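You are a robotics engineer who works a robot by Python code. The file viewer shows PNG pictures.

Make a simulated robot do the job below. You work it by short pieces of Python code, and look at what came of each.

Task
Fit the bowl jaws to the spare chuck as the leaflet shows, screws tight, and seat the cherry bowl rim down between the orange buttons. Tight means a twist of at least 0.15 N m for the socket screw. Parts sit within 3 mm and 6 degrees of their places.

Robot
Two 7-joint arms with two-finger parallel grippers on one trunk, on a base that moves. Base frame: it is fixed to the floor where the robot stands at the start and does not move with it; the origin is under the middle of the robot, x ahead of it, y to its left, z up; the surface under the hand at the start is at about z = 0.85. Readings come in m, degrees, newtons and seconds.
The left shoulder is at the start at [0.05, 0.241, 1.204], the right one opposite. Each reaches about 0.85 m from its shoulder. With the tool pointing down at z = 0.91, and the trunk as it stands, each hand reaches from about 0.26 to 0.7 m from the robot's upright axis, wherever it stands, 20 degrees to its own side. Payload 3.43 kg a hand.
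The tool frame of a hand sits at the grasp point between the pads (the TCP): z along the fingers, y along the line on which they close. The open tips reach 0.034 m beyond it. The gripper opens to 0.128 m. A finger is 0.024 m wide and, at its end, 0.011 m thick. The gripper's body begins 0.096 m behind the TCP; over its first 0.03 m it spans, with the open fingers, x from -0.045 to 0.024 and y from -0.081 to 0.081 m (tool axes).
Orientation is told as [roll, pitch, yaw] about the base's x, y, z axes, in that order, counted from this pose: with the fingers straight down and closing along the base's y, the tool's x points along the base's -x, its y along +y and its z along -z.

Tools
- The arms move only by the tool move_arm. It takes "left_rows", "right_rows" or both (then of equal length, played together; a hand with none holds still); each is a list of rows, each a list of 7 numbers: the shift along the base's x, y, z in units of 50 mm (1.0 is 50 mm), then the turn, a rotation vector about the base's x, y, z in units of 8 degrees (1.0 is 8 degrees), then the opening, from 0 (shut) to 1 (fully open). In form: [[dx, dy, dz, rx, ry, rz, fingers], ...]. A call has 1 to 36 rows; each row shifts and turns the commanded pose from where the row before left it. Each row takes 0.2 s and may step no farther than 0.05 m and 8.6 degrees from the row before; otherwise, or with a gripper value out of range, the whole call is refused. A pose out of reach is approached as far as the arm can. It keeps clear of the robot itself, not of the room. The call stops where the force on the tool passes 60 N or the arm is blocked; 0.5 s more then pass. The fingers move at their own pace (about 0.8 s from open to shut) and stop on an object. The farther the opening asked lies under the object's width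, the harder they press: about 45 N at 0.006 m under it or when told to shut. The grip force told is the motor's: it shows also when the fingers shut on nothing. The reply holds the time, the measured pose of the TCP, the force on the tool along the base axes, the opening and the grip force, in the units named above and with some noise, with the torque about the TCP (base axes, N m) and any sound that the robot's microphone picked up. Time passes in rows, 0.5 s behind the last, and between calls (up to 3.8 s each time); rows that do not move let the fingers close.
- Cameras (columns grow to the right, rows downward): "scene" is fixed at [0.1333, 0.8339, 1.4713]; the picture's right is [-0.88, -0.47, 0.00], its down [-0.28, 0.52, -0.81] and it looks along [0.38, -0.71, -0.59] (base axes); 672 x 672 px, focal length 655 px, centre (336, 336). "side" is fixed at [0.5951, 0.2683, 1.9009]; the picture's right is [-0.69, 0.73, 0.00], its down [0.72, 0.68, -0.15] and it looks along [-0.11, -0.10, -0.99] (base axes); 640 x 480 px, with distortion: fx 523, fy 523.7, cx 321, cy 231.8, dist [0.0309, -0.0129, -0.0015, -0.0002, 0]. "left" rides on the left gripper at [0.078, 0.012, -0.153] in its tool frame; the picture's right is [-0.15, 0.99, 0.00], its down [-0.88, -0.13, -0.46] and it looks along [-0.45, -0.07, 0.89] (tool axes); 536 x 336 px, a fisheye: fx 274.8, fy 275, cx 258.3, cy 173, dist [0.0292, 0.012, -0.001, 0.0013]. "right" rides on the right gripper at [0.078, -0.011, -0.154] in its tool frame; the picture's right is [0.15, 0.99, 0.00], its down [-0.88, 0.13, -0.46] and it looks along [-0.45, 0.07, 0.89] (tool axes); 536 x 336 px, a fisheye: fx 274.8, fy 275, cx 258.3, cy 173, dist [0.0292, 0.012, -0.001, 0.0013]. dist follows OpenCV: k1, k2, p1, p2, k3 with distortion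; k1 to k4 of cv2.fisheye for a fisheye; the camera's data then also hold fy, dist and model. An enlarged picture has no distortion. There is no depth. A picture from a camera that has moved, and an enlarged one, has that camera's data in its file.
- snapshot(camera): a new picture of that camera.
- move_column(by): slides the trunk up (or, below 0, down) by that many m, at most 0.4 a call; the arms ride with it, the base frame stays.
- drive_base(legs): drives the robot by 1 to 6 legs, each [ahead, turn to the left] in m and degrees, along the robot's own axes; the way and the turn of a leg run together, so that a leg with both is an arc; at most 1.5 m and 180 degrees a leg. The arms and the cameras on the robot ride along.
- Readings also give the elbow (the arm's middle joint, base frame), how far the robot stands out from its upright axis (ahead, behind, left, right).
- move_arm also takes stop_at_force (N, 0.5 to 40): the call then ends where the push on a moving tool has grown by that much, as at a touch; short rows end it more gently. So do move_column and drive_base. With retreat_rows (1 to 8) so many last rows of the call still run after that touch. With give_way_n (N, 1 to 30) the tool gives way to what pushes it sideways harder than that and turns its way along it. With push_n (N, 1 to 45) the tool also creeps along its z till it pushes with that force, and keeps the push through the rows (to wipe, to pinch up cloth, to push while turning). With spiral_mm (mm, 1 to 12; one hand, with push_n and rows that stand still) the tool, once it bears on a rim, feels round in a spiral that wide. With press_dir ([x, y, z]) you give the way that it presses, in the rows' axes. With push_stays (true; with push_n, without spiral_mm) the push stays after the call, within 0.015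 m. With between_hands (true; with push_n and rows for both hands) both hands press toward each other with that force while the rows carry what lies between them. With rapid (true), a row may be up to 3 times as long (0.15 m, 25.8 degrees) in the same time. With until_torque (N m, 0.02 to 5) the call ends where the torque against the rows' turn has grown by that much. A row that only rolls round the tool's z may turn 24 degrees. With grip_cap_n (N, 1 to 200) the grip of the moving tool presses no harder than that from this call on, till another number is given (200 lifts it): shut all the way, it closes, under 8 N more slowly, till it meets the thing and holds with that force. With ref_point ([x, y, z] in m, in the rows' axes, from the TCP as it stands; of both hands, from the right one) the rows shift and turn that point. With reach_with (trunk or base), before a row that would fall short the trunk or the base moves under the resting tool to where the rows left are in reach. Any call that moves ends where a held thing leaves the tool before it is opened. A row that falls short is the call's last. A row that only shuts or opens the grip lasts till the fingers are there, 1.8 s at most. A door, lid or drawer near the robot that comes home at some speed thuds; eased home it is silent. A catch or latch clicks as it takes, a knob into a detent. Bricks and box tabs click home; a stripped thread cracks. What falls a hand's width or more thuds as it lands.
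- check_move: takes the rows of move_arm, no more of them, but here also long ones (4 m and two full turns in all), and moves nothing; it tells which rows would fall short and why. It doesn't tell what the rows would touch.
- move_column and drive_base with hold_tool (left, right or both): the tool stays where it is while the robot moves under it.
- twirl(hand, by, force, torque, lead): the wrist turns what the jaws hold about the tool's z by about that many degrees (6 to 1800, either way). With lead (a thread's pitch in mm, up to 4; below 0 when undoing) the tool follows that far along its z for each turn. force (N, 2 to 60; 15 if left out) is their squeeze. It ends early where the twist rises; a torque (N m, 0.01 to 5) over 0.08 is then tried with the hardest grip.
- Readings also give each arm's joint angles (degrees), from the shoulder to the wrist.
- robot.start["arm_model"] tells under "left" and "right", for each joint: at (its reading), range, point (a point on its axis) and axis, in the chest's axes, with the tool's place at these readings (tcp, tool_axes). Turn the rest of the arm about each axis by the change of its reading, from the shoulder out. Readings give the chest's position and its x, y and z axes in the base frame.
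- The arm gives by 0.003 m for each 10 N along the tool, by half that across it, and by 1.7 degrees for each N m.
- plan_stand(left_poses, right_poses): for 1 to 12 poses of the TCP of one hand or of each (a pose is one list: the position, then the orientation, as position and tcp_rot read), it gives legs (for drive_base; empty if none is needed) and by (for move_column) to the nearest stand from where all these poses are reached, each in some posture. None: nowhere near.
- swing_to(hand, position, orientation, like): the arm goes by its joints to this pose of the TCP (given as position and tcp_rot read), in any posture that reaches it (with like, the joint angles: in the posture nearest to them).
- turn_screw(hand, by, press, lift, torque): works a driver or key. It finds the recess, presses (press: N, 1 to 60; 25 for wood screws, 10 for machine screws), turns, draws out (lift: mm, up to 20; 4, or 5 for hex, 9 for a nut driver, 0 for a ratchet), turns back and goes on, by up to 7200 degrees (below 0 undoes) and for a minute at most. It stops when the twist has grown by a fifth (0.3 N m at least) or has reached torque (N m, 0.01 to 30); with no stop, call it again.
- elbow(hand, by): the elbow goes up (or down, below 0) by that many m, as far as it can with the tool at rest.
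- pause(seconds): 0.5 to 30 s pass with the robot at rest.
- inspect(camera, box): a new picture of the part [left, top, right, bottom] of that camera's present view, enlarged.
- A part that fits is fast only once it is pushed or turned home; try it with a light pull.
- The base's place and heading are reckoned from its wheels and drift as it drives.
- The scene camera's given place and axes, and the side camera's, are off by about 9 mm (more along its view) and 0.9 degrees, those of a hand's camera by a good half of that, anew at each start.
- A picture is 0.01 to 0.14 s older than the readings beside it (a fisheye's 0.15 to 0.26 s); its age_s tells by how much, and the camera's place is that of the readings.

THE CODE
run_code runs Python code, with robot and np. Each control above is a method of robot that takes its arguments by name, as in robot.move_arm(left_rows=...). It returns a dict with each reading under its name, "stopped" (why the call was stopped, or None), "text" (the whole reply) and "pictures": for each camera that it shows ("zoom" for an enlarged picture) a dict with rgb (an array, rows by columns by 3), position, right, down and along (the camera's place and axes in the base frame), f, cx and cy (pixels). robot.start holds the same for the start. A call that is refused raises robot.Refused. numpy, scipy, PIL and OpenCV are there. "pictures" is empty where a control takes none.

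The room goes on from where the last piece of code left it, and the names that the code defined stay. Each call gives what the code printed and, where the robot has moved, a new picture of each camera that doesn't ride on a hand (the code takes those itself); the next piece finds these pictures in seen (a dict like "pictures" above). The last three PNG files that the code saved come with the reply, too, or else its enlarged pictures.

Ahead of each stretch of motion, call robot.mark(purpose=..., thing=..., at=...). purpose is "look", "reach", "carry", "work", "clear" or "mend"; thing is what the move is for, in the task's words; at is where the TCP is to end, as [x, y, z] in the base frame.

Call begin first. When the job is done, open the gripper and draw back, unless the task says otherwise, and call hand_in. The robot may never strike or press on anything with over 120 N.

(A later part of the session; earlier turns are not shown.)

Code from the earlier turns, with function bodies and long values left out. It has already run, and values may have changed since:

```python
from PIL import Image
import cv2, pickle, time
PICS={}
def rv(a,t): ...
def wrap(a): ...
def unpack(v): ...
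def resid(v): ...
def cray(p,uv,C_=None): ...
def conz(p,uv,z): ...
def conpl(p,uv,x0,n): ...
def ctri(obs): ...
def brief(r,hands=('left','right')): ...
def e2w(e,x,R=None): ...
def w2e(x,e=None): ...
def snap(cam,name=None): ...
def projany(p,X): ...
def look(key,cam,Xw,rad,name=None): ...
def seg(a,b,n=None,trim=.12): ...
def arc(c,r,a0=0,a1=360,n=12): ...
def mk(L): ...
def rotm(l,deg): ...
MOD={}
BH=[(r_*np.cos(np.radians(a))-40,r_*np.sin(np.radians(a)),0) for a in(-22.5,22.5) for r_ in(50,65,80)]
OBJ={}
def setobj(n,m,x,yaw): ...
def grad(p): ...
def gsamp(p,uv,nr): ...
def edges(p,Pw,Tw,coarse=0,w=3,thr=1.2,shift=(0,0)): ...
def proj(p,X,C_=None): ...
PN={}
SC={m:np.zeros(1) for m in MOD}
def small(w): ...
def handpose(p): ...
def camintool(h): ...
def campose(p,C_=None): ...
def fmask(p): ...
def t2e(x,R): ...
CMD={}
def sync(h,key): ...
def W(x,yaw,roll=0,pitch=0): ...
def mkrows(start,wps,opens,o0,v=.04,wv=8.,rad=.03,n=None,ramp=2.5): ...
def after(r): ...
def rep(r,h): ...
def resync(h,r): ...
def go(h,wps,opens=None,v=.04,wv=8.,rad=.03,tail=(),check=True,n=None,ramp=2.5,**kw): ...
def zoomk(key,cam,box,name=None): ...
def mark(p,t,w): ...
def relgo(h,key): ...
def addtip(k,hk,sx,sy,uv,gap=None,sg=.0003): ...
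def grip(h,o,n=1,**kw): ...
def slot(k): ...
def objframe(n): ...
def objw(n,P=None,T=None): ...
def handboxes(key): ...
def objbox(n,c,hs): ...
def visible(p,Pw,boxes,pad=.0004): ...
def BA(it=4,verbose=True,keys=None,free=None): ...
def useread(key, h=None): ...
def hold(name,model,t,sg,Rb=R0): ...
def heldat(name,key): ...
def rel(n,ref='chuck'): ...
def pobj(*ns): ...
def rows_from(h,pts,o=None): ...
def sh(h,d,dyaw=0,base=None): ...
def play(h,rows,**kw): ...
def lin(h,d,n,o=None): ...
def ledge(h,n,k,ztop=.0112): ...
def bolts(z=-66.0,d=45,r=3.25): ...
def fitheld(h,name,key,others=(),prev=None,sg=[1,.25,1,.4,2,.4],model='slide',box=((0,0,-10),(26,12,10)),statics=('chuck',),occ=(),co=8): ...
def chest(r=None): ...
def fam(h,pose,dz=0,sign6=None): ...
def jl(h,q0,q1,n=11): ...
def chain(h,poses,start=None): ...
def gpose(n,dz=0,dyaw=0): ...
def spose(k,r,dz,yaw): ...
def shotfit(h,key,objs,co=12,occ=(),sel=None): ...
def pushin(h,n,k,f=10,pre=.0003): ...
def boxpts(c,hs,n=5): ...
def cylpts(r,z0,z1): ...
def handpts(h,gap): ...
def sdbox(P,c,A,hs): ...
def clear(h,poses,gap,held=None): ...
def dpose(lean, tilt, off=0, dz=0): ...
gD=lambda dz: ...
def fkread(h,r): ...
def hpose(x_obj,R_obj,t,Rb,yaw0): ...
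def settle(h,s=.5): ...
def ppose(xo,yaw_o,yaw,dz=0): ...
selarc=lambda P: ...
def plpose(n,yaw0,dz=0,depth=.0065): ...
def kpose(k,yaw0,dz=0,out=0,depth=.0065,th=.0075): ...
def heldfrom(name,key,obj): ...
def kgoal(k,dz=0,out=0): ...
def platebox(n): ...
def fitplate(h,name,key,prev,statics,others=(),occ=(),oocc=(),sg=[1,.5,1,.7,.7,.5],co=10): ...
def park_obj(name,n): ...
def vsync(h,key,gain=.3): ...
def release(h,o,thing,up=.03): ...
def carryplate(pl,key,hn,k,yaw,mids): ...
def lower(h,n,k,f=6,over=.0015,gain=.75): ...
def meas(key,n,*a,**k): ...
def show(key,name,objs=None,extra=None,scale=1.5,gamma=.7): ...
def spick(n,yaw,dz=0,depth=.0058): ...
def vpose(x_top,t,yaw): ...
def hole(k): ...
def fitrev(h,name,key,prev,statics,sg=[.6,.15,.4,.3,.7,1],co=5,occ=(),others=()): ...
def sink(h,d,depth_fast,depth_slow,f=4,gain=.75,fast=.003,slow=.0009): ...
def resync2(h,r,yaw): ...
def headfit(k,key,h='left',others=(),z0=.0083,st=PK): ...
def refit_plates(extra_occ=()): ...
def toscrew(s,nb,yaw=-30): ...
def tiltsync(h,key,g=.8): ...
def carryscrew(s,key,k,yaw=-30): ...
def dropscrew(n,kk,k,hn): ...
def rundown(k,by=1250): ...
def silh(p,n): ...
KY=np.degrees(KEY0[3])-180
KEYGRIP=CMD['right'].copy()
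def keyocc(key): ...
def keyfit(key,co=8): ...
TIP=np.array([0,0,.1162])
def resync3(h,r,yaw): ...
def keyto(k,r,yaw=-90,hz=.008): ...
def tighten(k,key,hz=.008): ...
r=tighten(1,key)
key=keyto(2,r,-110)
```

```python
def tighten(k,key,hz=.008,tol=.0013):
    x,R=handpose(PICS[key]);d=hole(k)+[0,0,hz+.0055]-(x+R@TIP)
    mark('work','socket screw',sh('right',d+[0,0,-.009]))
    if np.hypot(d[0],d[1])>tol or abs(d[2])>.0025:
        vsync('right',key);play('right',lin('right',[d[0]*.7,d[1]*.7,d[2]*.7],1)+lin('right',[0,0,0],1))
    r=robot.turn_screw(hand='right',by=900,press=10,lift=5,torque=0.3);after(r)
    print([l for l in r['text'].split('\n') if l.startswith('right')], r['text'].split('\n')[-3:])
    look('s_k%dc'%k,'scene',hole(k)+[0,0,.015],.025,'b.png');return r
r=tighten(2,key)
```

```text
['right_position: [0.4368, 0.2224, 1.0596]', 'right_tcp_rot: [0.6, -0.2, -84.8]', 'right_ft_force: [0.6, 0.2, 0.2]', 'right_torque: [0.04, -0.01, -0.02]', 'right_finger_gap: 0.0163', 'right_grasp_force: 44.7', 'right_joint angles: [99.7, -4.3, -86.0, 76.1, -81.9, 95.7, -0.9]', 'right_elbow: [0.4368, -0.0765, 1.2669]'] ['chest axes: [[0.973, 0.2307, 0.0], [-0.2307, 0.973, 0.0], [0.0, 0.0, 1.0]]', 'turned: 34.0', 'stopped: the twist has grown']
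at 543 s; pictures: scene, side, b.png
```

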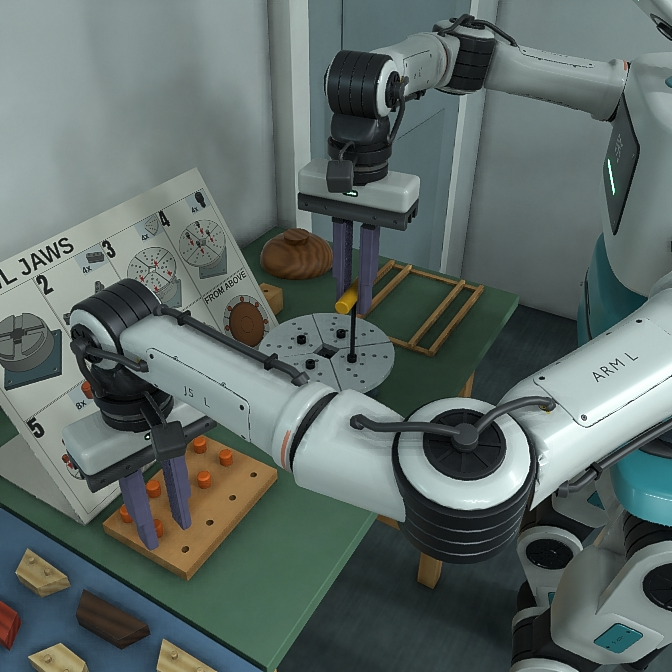

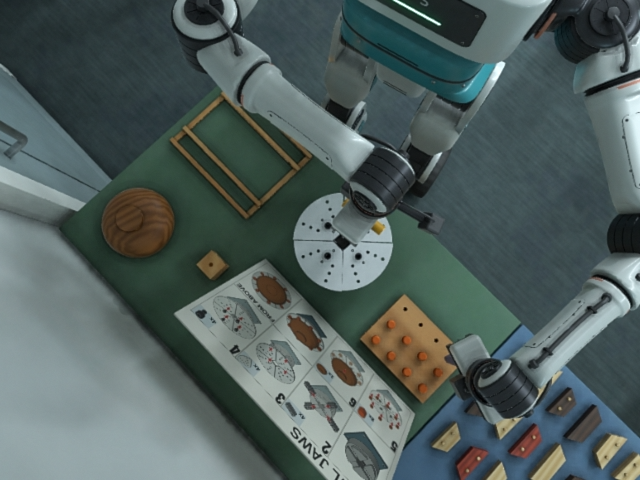

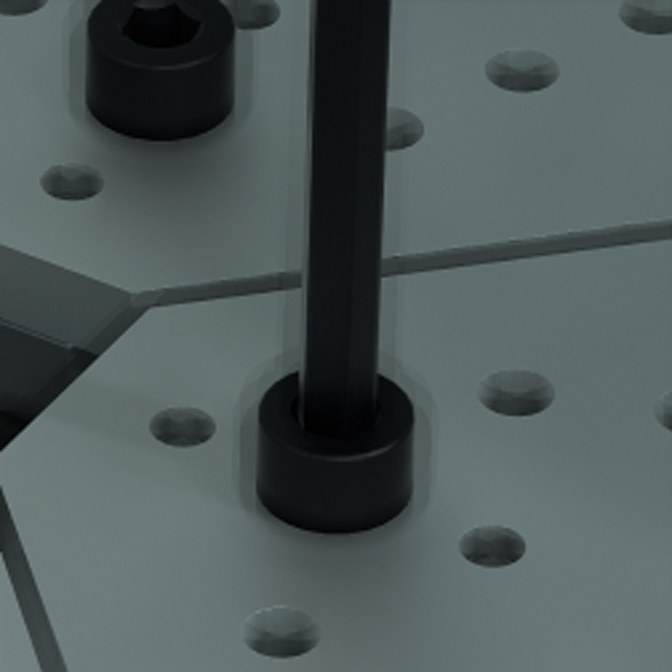

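```python
key=keyto(3,r,-85)
```

```text
t 544.3 stop=None | err mm [1.8 1.7 1.1] deg [-0.2 -0.3  0.2] F [-0.1, -0.4, -0.5] T [-0.02, 0.02, 0.0] gap 0.0163 grip 44.8
   pos [0.4779, 0.1818, 1.0721] q [100.0, 3.0, -85.3, 77.0, -81.2, 97.7, -7.3] chest z 1.2116 {"right joints allow a turn about the tool's z of": [180.0, -160.0]}
t 544.8 stop=None | err mm [1.7 1.8 1.2] deg [-0.2 -0.3  0.2] F [-0.8, -0.2, -0.7] T [-0.01, -0.01, -0.02] gap 0.0163 grip 44.8
   pos [0.4778, 0.1819, 1.0722] q [100.0, 3.0, -85.3, 77.0, -81.2, 97.7, -7.3] chest z 1.2115 {'left_mean force': [0.11, 0.13, 0.12], 'right_mean force': [-0.16, 0.03, -0.26]}
[(105, 108), (91, 92), (114, 114), (58, 58)] {'pk0': 0.25, 'pk1': 0.25, 'pk2': 0.23, 'pk3': 0.24}
vision hand - CMD (mm,deg) [0.83 0.65 0.5 ] [-0.32 -0.31  0.19]
tip over hole [ 0.2539 -0.0462 15.0019]
at 545 s; pictures: scene, side, b.png, a.png
```

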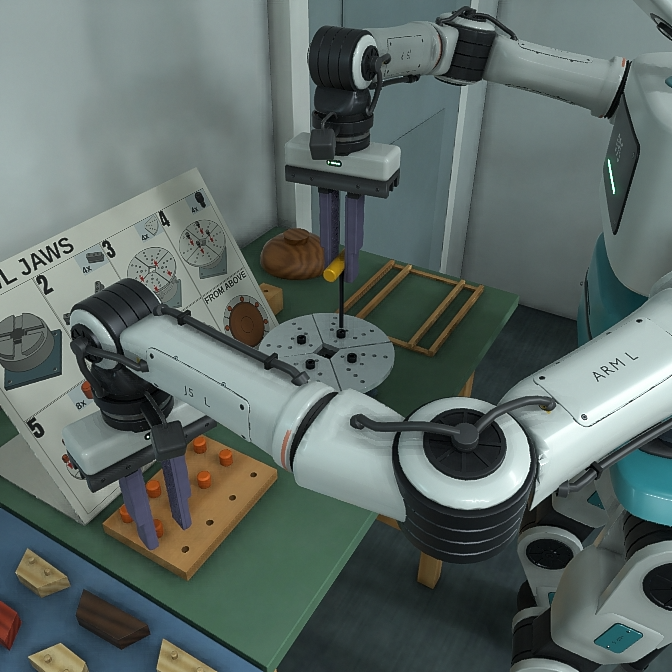

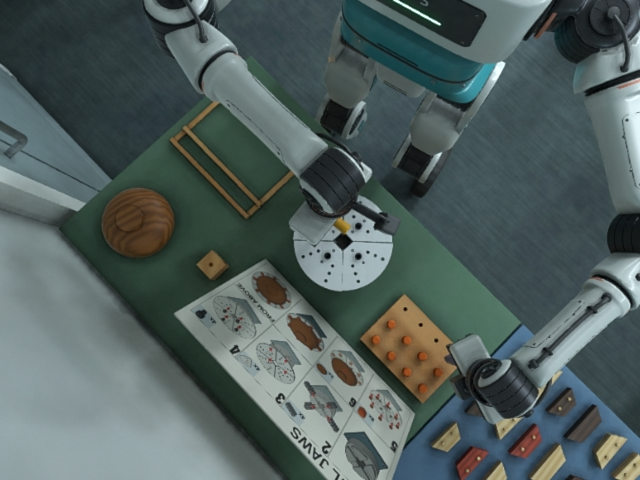

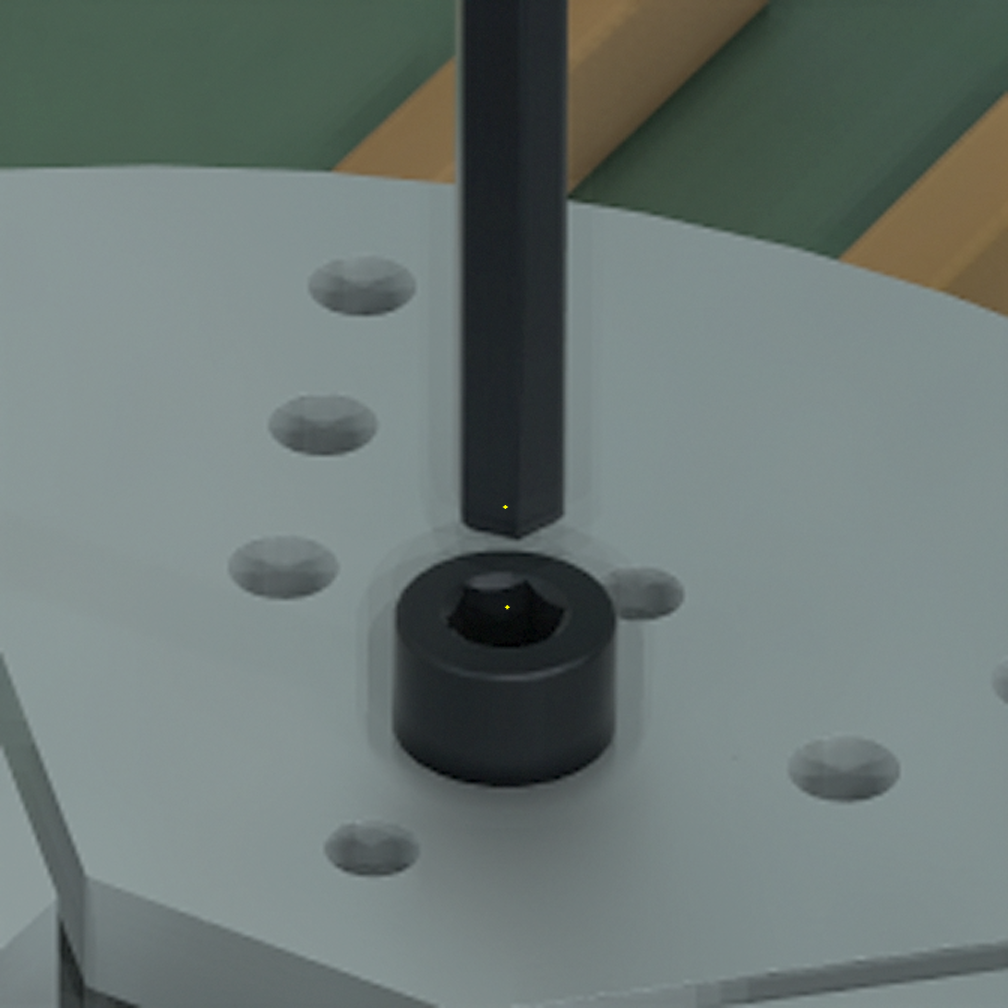

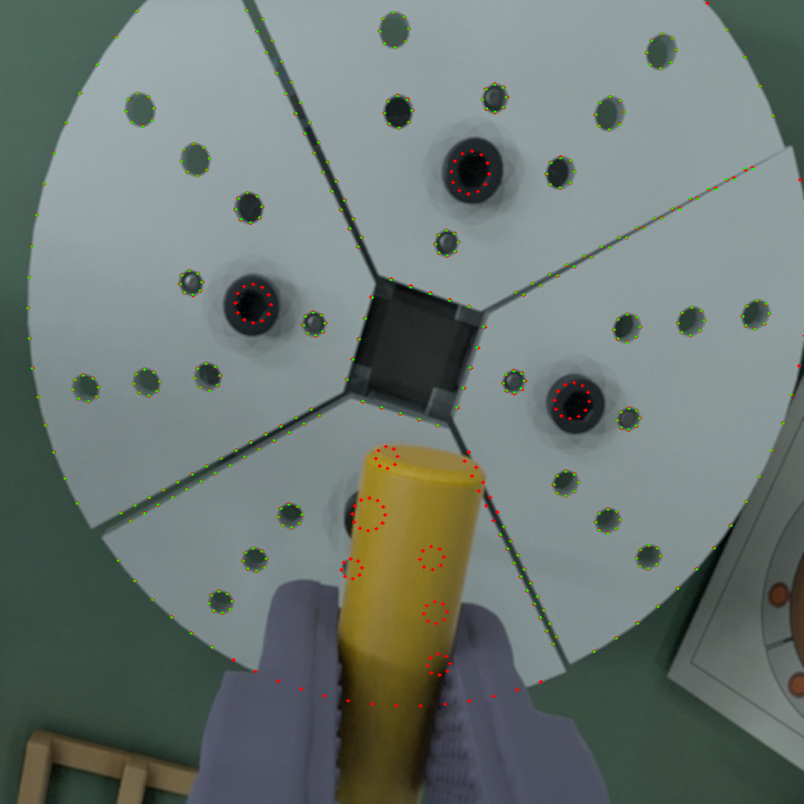

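```python
r=tighten(3,key)
```

```text
['right_position: [0.4775, 0.1796, 1.0602]', 'right_tcp_rot: [-0.4, -0.5, -144.7]', 'right_ft_force: [0.1, -0.6, -0.4]', 'right_torque: [-0.03, 0.0, -0.03]', 'right_finger_gap: 0.0163', 'right_grasp_force: 44.6', 'right_joint angles: [100.4, 3.6, -88.1, 77.8, -79.8, 94.8, 52.9]', 'right_elbow: [0.4493, -0.1184, 1.2671]'] ['chest axes: [[0.973, 0.2306, 0.0001], [-0.2306, 0.973, 0.0001], [0.0, -0.0001, 1.0]]', 'turned: 33.0', 'stopped: the twist has grown']
at 562 s; pictures: scene, side, b.png
```

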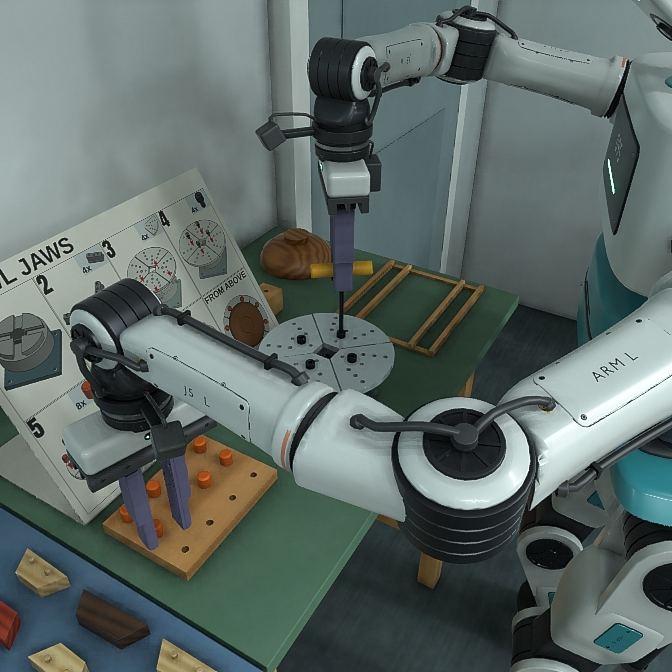

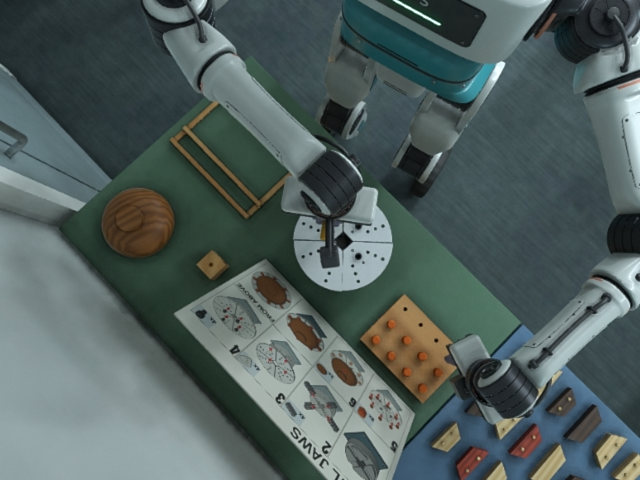

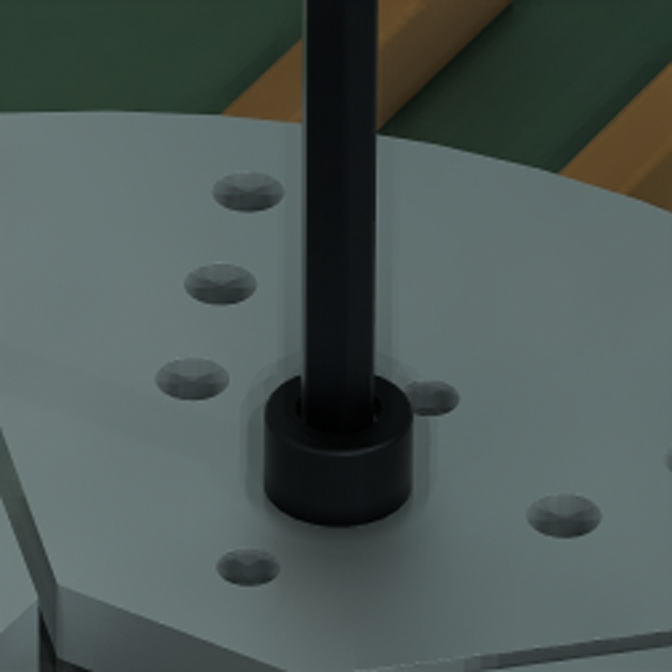

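```python
rK=r
p=PICS['sd_blk'];c=conz(p,np.array([[324,241],[331,74],[492,243],[317,410],[156,240.]]),.8884);print(c*1e3, np.linalg.norm(np.roll(c[1:],1,0)-c[1:],axis=1)*1e3)
e=c[2]-c[1];yb=np.degrees(np.arctan2(e[1],e[0]));print(yb)
hs=20.
P=[];T=[]
for a in range(4):
    Rz=rv([0,0,1],a*np.pi/2)
    for t in np.linspace(-17,17,18):P.append(Rz@[hs,t,0]);T.append(Rz@[0,1,0])
for a in np.arange(16)*np.pi/8:P.append([4*np.cos(a),4*np.sin(a),0]);T.append([-np.sin(a),np.cos(a),0])
MOD['kblock']=(np.array(P)*1e-3,np.array(T));SC['kblock']=np.zeros(1)
setobj('blk','kblock',c[1:].mean(0),yb)
show('sd_blk','a.png',objs=['blk']);show('sc_blk','b.png',objs=['blk'])
```

```text
[[683.7188  59.4186 888.4   ]
 [663.2231  40.3976 888.4   ]
 [664.6767  79.9164 888.4   ]
 [704.2897  78.5285 888.4   ]
 [702.876   39.0418 888.4   ]] [39.676  39.5456 39.6373 39.5119]
87.89355873103618
at 562 s; pictures: a.png, b.png
```

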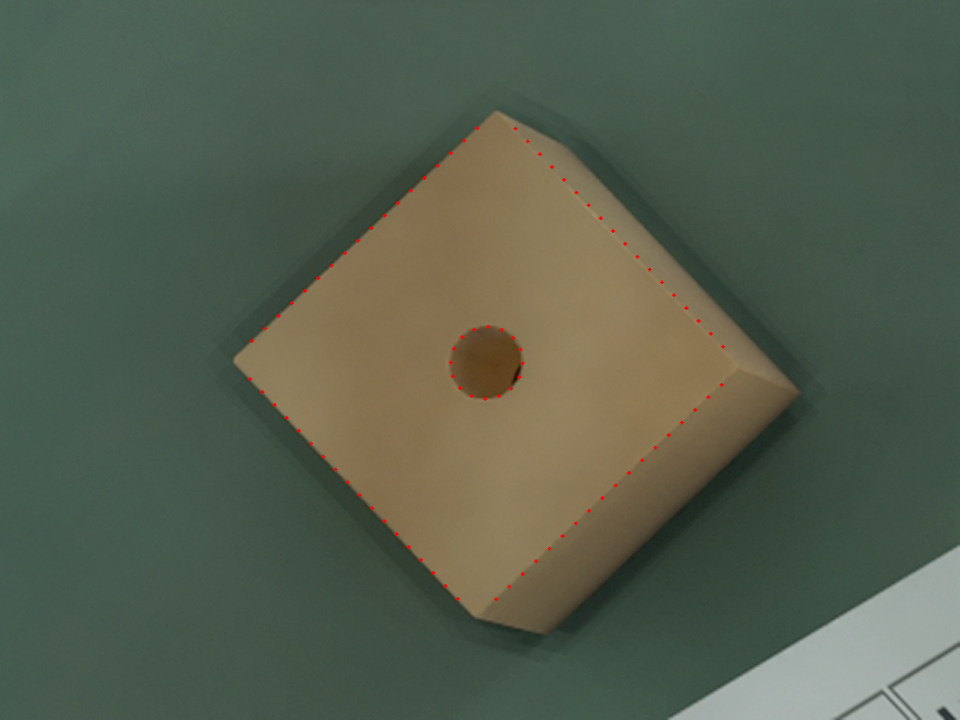

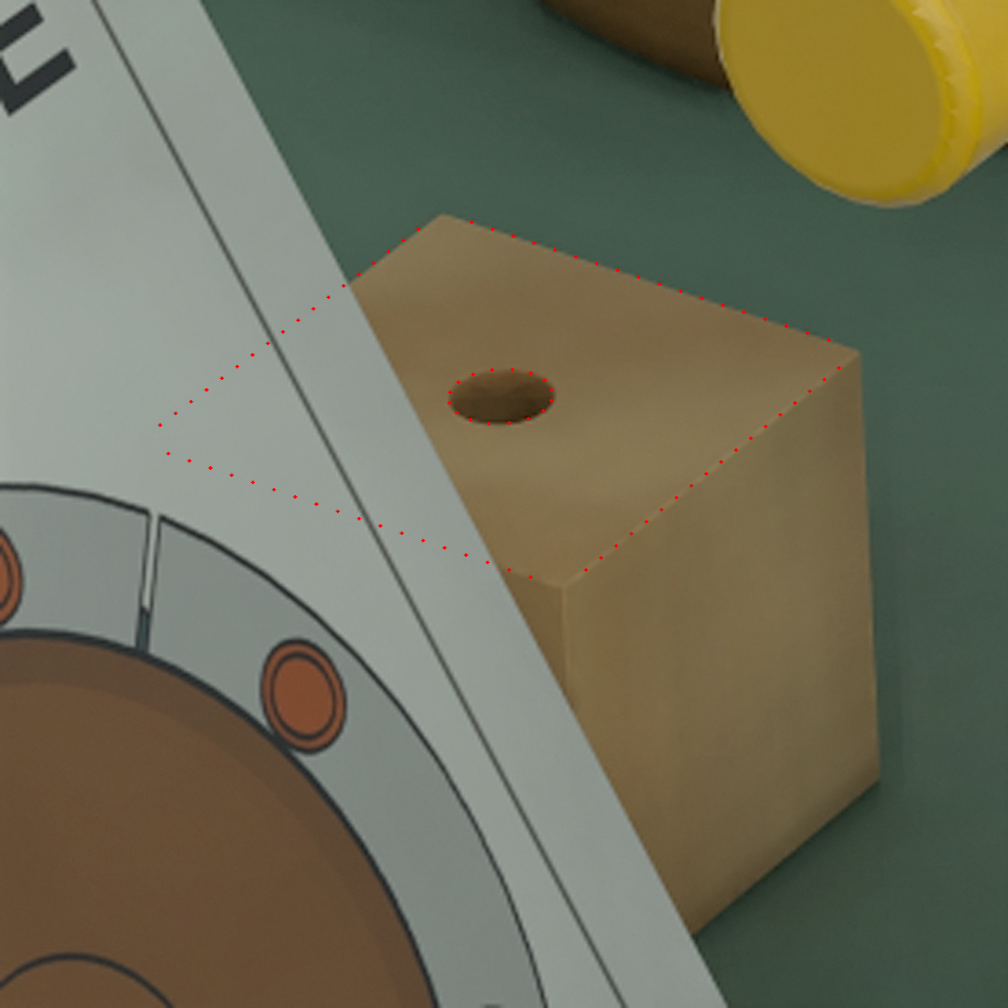

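```python
BLK=OBJ['blk'][1][:3].copy()
resync3('right',rK,-130)
tg=W(BLK+[0,0,.007+TIP[2]],KY)
up=sh('right',[0,0,.024]);p1=W([.60,.07,1.083],KY-12);p2=tg.copy();p2[2]+=.035
HK=np.array([[0,0,z] for z in np.linspace(.02,.117,12)]+[[x_,0,.013] for x_ in(-.04,.04)])
print(clear('right',[up,p1,p2,tg],.018,held=HK))
mark('carry','hex key',KEYGRIP)
r=go('right',[up,p1,p2,tg],0.,v=.03,rad=[.01,.04,.02]);r=settle('right')
key='r_kb';look(key,'right',BLK,.05)
useread(key)
for it in range(3):
    o=meas(key,'blk',6 if it==0 else 0,3,occ=keyocc(key));st=BA(3,False,keys=[key],free=[PN[PICS[key]['shot']]])
x,R=handpose(PICS[key]);relgo('right',key);print(o,st,'tip over hole',(x+R@TIP-BLK)*1e3)
look('s_kb','scene',BLK+[0,0,.01],.025);show('s_kb','b.png',objs=['blk'],extra=np.vstack([x+R@TIP,BLK]));show(key,'a.png')
```

```text
{'leaf': (21.0, 'held'), 'wall': (108.3, 'body'), 'key': (-8.7, 'held'), 'bowl': (88.7, 'fing')}
t 565.1 stop=None | err mm [0.2 1.5 0.1] deg [ 0.2 -0.1 -0.1] F [0.2, 0.5, -0.5] T [-0.02, -0.02, 0.02] gap 0.0163 grip 44.5
   pos [0.6829, 0.0661, 1.0117] q [93.5, 6.8, -89.8, 38.7, -88.6, 93.0, -42.9] chest z 1.2116 {"right joints allow a turn about the tool's z of": [210.0, -130.0]}
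t 565.6 stop=None | err mm [0.1 1.7 0.6] deg [ 0.2 -0.1 -0.1] F [0.3, 1.1, -1.9] T [0.02, -0.01, -0.03] gap 0.0163 grip 45.1
   pos [0.6828, 0.0663, 1.0122] q [93.5, 6.8, -89.8, 38.8, -88.5, 93.1, -42.9] chest z 1.2115 {'left_mean force': [-0.18, -0.03, 0.23], 'right_mean force': [-0.02, -0.3, -0.6]}
vision hand - CMD (mm,deg) [ 0.27  1.79 -0.  ] [ 0.14 -0.06 -0.12]
(21, 21, array([0., 0.])) {('r_kb', 'blk'): np.float64(0.23702216857061814)} tip over hole [0.5652 1.6521 6.9983]
at 566 s; pictures: scene, side, b.png, a.png
```

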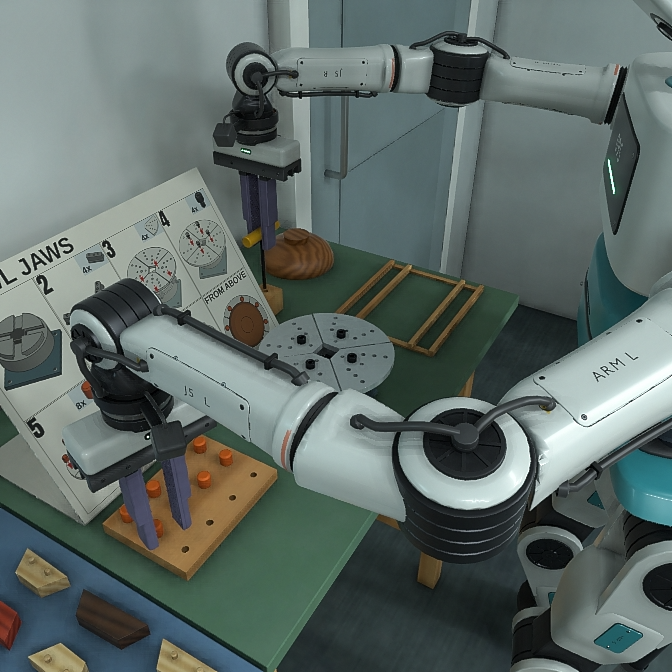

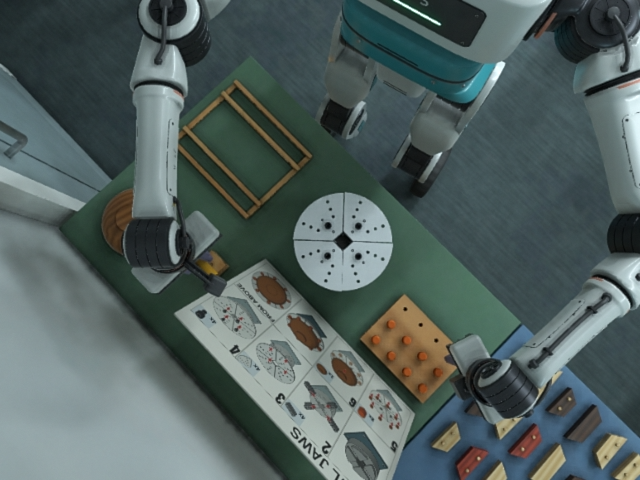

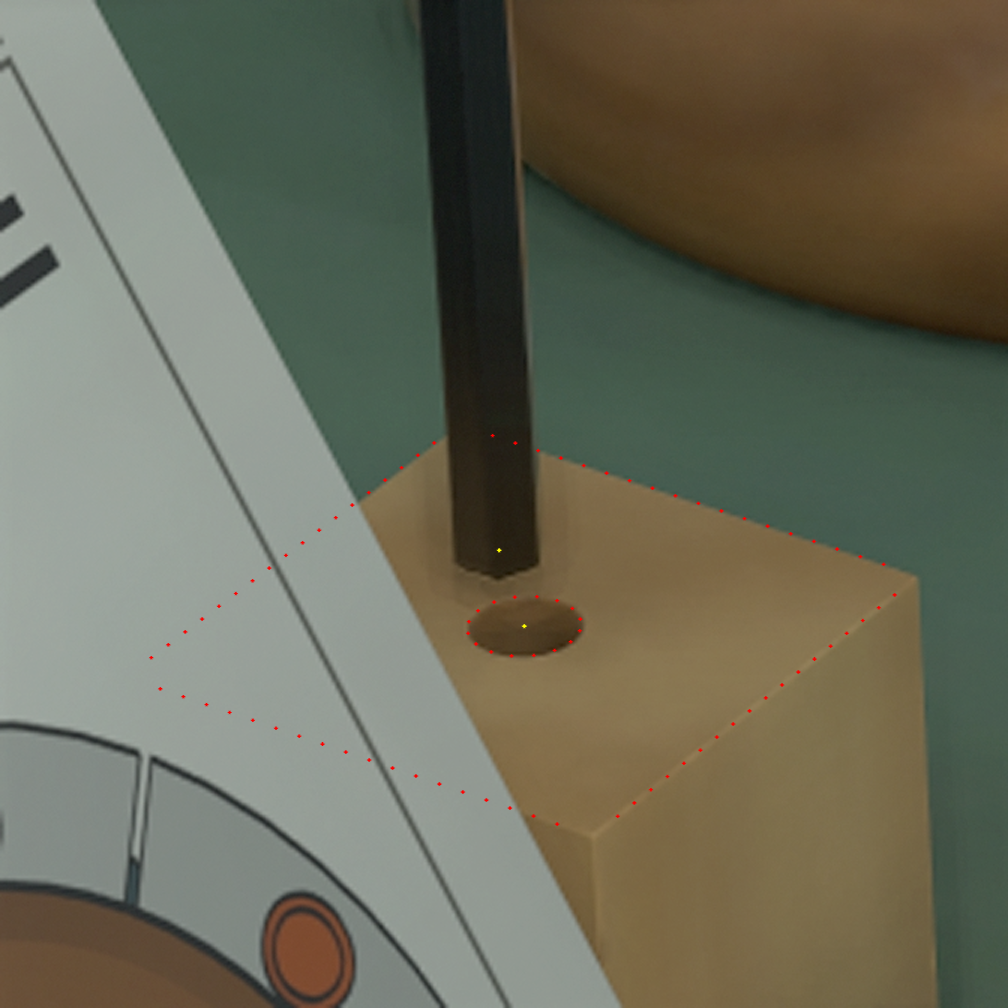

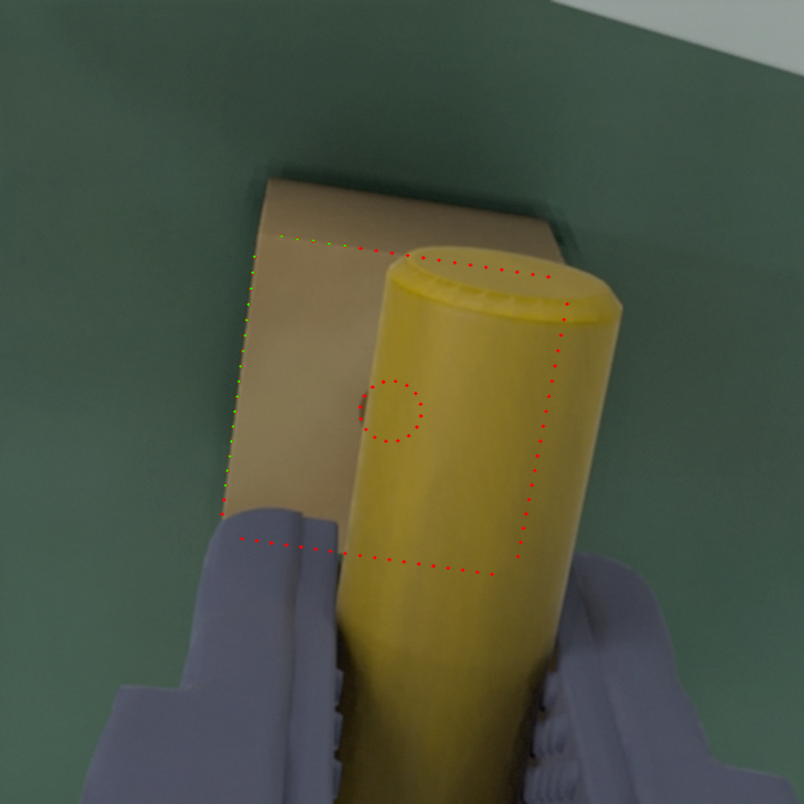

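```python
d=BLK-(x+R@TIP)+[-.00015,-.0001,0];vsync('right',key)
rows=lin('right',[.75*d[0],.75*d[1],-.001],1)+lin('right',[0,0,-.009],5)+lin('right',[0,0,-.027],7)+lin('right',[0,0,-.004],3)+lin('right',[0,0,0],1)
r=play('right',rows,stop_at_force=3)
look('s_kb2','scene',BLK+[0,0,.035],.06,'b.png')
```

```text
vision hand - CMD (mm,deg) [ 0.27  1.79 -0.  ] [ 0.14 -0.06 -0.12]
t 569.1 stop=None | err mm [0.8 1.9 1. ] deg [ 0.2 -0.1 -0.2] F [-0.6, 0.1, 2.8] T [-0.03, -0.01, 0.01] gap 0.0163 grip 45.4
   pos [0.683, 0.0657, 0.9716] q [89.8, 7.6, -90.8, 40.4, -89.8, 89.3, -42.1] chest z 1.2116 {"right joints allow a turn about the tool's z of": [210.0, -130.0]}
at 569 s; pictures: scene, side, b.png
```

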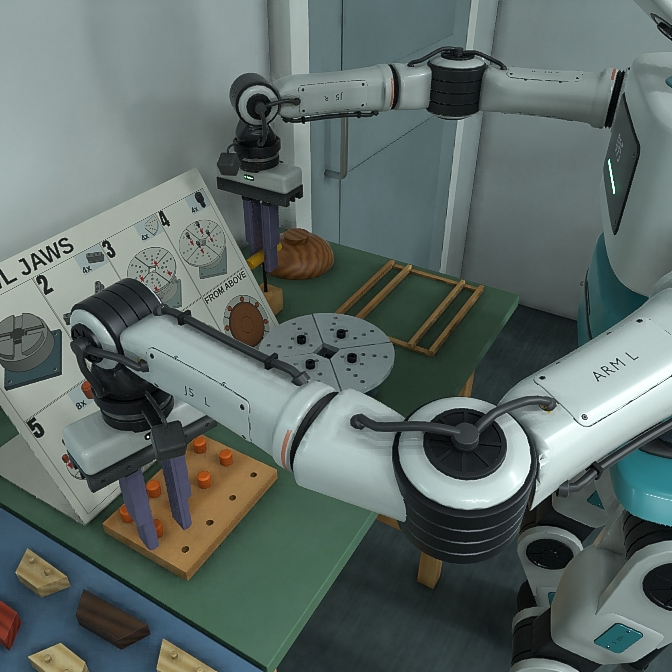

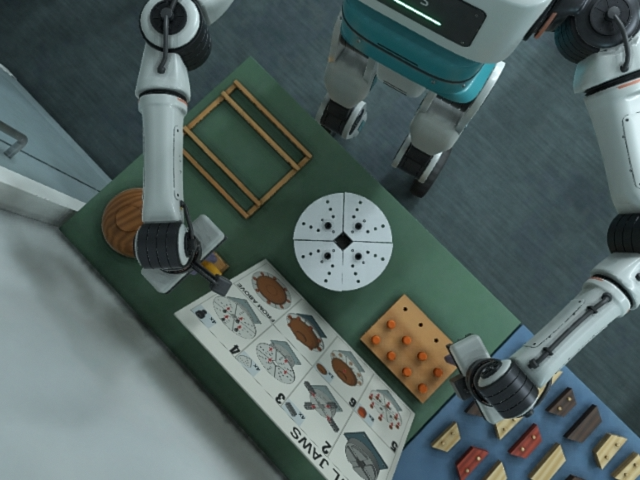

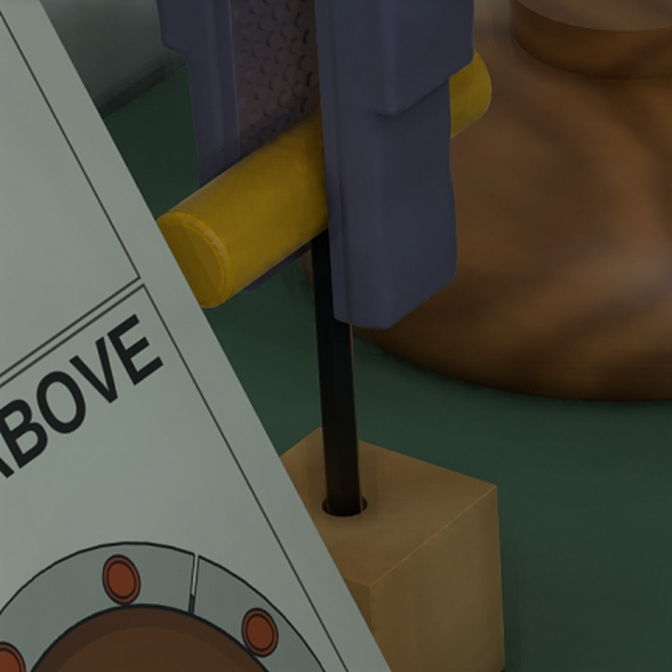

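```python
BOWL0=np.array([.7278,-.1136,.906])
hb=W(BOWL0+[0,0,.034+.045],-90)
up=sh('right',[0,0,.062]);w=hb.copy();w[2]=1.03;w[1]+=.03
print(clear('right',[up,w,hb],.07));chain('right',[up,w,hb])
mark('clear','hex key',hb)
r=grip('right',.25)
r=go('right',[up,w,hb],[.27,.55,.55],v=.035,rad=[.015,.03]);r=settle('right')
look('r_bowl','right',BOWL0+[0,0,-.02],.09,'a.png')
look('s_bowl','scene',BOWL0+[0,0,-.025],.085,'b.png')
Image.fromarray(PICS['sd_bowl']['rgb']).save('c.png')
refit_plates()
```

```text
{'leaf': (38.5, 'body'), 'wall': (55.5, 'body'), 'key': (32.3, 'fing'), 'bowl': (44.0, 'fing')}
3 every row is in reach
t 569.9 stop=None | err mm [-0.4  2.3 -0.1] deg [ 0.2 -0.2 -0.1] F [-0.5, 0.4, -0.2] T [-0.01, -0.03, -0.05] gap 0.0324 grip 0.1
   pos [0.6818, 0.0661, 0.9705] q [89.7, 7.6, -90.8, 40.5, -89.8, 89.2, -42.0] chest z 1.2115 {'left_mean force': [-0.06, -0.01, -0.23], 'right_mean force': [0.17, -0.13, 0.72], "right joints allow a turn about the tool's z of": [210.0, -130.0]}
t 572.7 stop=None | err mm [ 1.   1.  -1.1] deg [ 0.3  0.1 -0.5] F [-0.3, -1.3, 0.5] T [0.01, 0.0, 0.0] gap 0.0699 grip 0.1
   pos [0.7288, -0.1072, 0.9839] q [90.9, 27.1, -90.1, 44.1, -89.8, 90.5, -59.7] chest z 1.2116 {"right joints allow a turn about the tool's z of": [230.0, -110.0]}
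t 573.2 stop=None | err mm [ 0.7  1.2 -1.2] deg [ 0.3  0.1 -0.5] F [1.2, 0.7, -0.7] T [-0.01, -0.03, 0.01] gap 0.0699 grip 0.0
   pos [0.7285, -0.107, 0.9838] q [90.9, 27.1, -90.1, 44.3, -89.8, 90.5, -59.5] chest z 1.2115 {'left_mean force': [-0.19, -0.11, 0.37], 'right_mean force': [-0.43, -0.12, 0.11]}
[(117, 117), (117, 117), (117, 117), (117, 117)] [0.23, 0.22, 0.22, 0.23]
[[39.87, -0.2, -1.11], [0.18, 39.56, 87.81], [-40.16, -0.1, 178.43], [-0.11, -40.5, -91.53]]
at 573 s; pictures: scene, side, a.png, b.png, c.png
```

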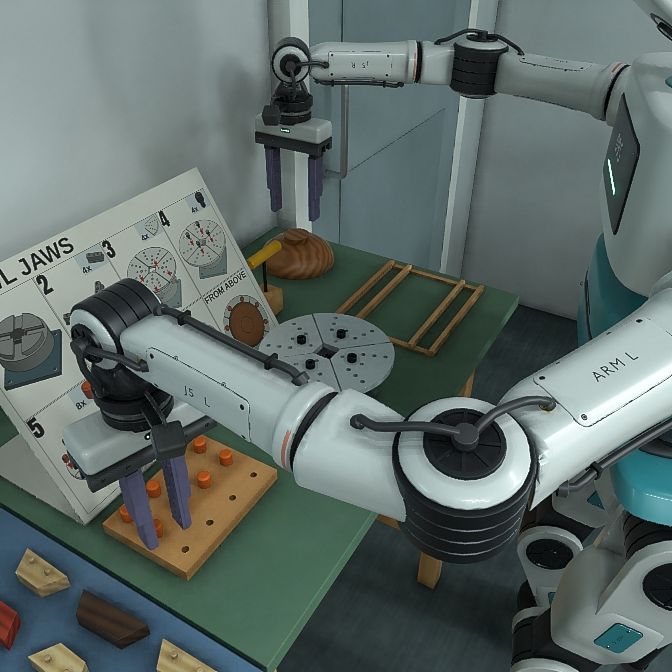

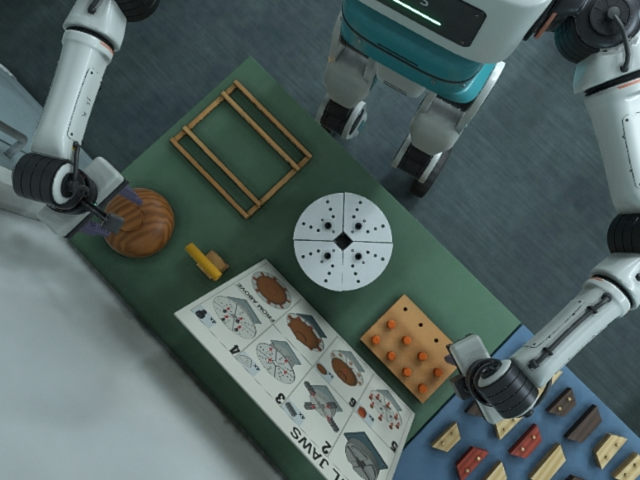

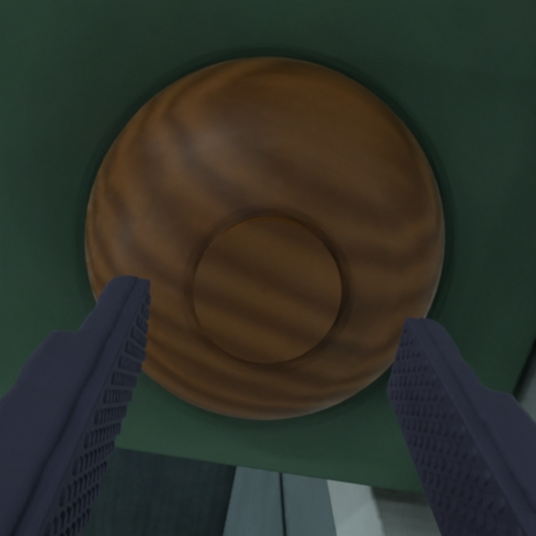

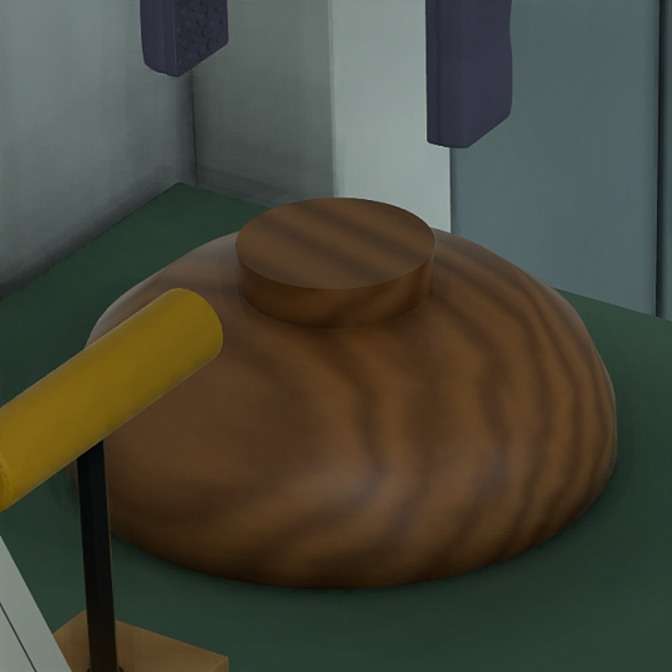

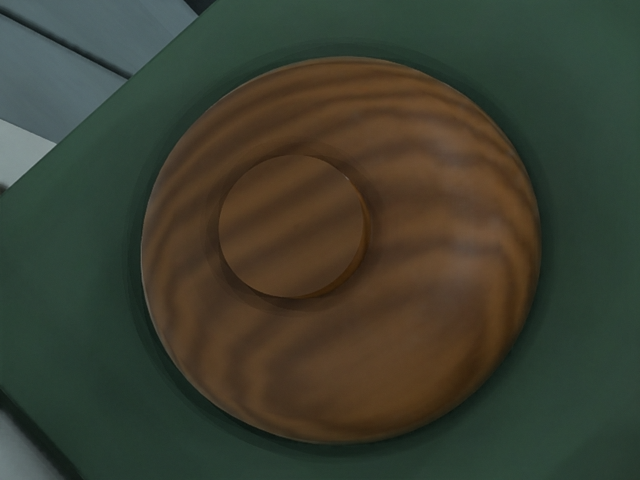

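```python
from scipy.optimize import least_squares
useread('r_bowl')
def bowlmask(key):
    im=PICS[key]['rgb'].astype(float);im=cv2.GaussianBlur(im,(0,0),1.)
    return im[...,0]-im[...,1]
# outline points by colour crossing along rays from the centre
def outline(key,c,angs,r0,r1):
    M=bowlmask(key);out=[]
    from scipy.ndimage import map_coordinates
    for a in np.radians(angs):
        rr=np.arange(r0,r1,.25);v=map_coordinates(M,[c[1]+rr*np.sin(a),c[0]+rr*np.cos(a)],order=1)
        i=np.where((v[:-1]>-3)&(v[1:]<=-3))[0]
        if len(i):out.append([c[0]+rr[i[-1]]*np.cos(a),c[1]+rr[i[-1]]*np.sin(a)])
    return np.array(out)
o_sd=outline('sd_bowl',(340,250),np.arange(0,360,6),170,215)
o_r=outline('r_bowl',(265,240),np.r_[np.arange(-185,20,6),np.arange(55,125,6)],165,195)
o_s=outline('s_bowl',(340,420),np.arange(10,150,5),150,290)
for k_,o_ in(('sd_bowl',o_sd),('r_bowl',o_r),('s_bowl',o_s)):
    P=conz(PICS[k_],o_,.8484);rr=np.linalg.norm(P[:,:2]-BOWL0[:2],axis=1);print(k_,(rr*1e3).round(1))
```

```text
sd_bowl [70.4 70.5 70.2 70.2 70.2 69.8 69.9 70.  70.1 70.  70.2 70.1 70.2 70.2 69.9 69.9 70.3 70.6 70.9 71.2 71.7 72.2 72.7 73.3 73.8 74.5 75.  75.5 75.8 76.2 76.6
 77.  77.2 77.5 77.8 77.7 77.5 77.2 77.  76.8 76.5 76.2 75.7 75.2 74.8 74.4 73.8 73.5 72.8 72.4 71.7 71.6 71.4 71.4 71.2 71.  71.  70.8 70.6 70.3]
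r_bowl [73.7 73.2 72.8 72.5 72.1 71.9 71.6 71.2 71.2 71.  70.9 70.8 70.8 70.9 70.8 70.7 70.8 70.7 70.9 70.9 71.1 71.1 71.2 71.3 71.6 72.  72.4 72.6 73.1 73.4 73.8
 74.1 74.8 75.2 75.6 78.9 79.3 79.6 79.6 79.8 80.  80.  79.8 79.4 79.2 78.7 78. ]
s_bowl [70.8 70.5 70.3 70.1 70.2 70.2 70.2 70.  70.  70.2 70.1 69.9 70.  70.  69.8 69.7 69.7 69.7 69.8 69.7 69.6 69.7 69.5 69.6 69.6 69.6 69.7 69.6]
at 573 s; pictures: none, as the robot has not moved
```

```python
def bhole(k,j):
    x,R=objframe('pk%d'%k);b=np.asarray(BH[j],float);b=b*(1e-3 if np.abs(b).max()>1 else 1);b=np.r_[b[:2],0];return x+R@b
print(BH)
for k in range(4):
    for j in(2,5):print(k,j,(bhole(k,j)*1e3).round(1),np.linalg.norm(bhole(k,j)[:2]-[.4792,.2172])*1e3)
YB=-20
def bpick(b,dz=0,yaw=None):return spick(b,YB if yaw is None else yaw,dz,depth=.0105)
for b in['B14','B24','B21','B11']:print(b,clear('left',[bpick(b,.08),bpick(b)],.028))
g=bpick('B14');mark('reach','orange button',g)
r=go('left',[bpick('B14',.024),g],.22,v=.025,rad=.008);r=settle('left')
key='lB14';look(key,'left',OBJ['B14'][1][:3]+[.0,-.015,0],.055);shotfit('left',key,['B14','B13','B24','B23'],co=14);relgo('left',key);show(key,'a.png')
```

```text
[(np.float64(6.193976625564339), np.float64(-19.134171618254488), 0), (np.float64(20.052169613233637), np.float64(-24.874423103730837), 0), (np.float64(33.91036260090294), np.float64(-30.614674589207183), 0), (np.float64(6.193976625564339), np.float64(19.134171618254488), 0), (np.float64(20.052169613233637), np.float64(24.874423103730837), 0), (np.float64(33.91036260090294), np.float64(30.614674589207183), 0)]
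0 2 [551.3 182.8 940.3] 79.87837636837182
0 5 [554.8 244.  940.3] 80.16094525264602
1 2 [514.1 288.  940.3] 78.93770616209773
1 5 [453.  292.6 940.3] 79.83933153204995
2 2 [407.3 251.1 940.3] 79.45611139944401
2 5 [403.4 190.  940.3] 80.52911358908358
3 2 [445.  144.6 940.3] 80.22359405029518
3 5 [506.1 140.7 940.3] 81.07976001009632
B14 {'leaf': (69.5, 'fing'), 'wall': (297.9, 'mod'), 'key': (377.8, 'body'), 'bowl': (523.2, 'body')}
B24 {'leaf': (30.2, 'fing'), 'wall': (255.8, 'mod'), 'key': (362.6, 'body'), 'bowl': (509.2, 'body')}
B21 {'leaf': (29.5, 'fing'), 'wall': (254.6, 'mod'), 'key': (246.6, 'body'), 'bowl': (390.4, 'body')}
B11 {'leaf': (68.6, 'fing'), 'wall': (296.7, 'mod'), 'key': (268.4, 'body'), 'bowl': (407.7, 'body')}
t 574.5 stop=None | err mm [ 0.3 -0.7 -1.6] deg [ 0.  -0.4  0. ] F [-0.7, 0.8, -0.4] T [0.01, -0.01, -0.03] gap 0.0278 grip 0.0
   pos [0.5266, 0.522, 0.9014] q [72.6, 41.8, -71.2, 60.9, 75.5, -89.4, -16.0] chest z 1.2116 {"left joints allow a turn about the tool's z of": [150.0, -190.0]}
t 575.0 stop=None | err mm [ 0.2 -0.5 -1.7] deg [ 0.  -0.4  0. ] F [0.5, -0.5, -1.2] T [0.01, 0.02, -0.03] gap 0.0278 grip 0.1
   pos [0.5265, 0.5222, 0.9013] q [72.6, 41.8, -71.2, 60.9, 75.5, -89.3, -15.9] chest z 1.2115 {'left_mean force': [-0.1, 0.11, -0.36], 'right_mean force': [-0.06, -0.23, 0.27]}
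[(76, 76), 0, (38, 38), (33, 33)] {'B14': 0.27, 'B24': 0.46, 'B23': 0.26}
B14 in tool [ 0.98 -0.44 22.7 ] yaw 23.89
B13 in tool [-11.98 -40.48  22.79] yaw 15.05
B24 in tool [-39.07  12.5   22.97] yaw 27.58
B23 in tool [-52.02 -27.51  23.05] yaw 24.09
vision hand - CMD (mm,deg) [ 0.91  0.15 -0.79] [-0.   -0.42 -0.03]
at 575 s; pictures: scene, side, a.png
```

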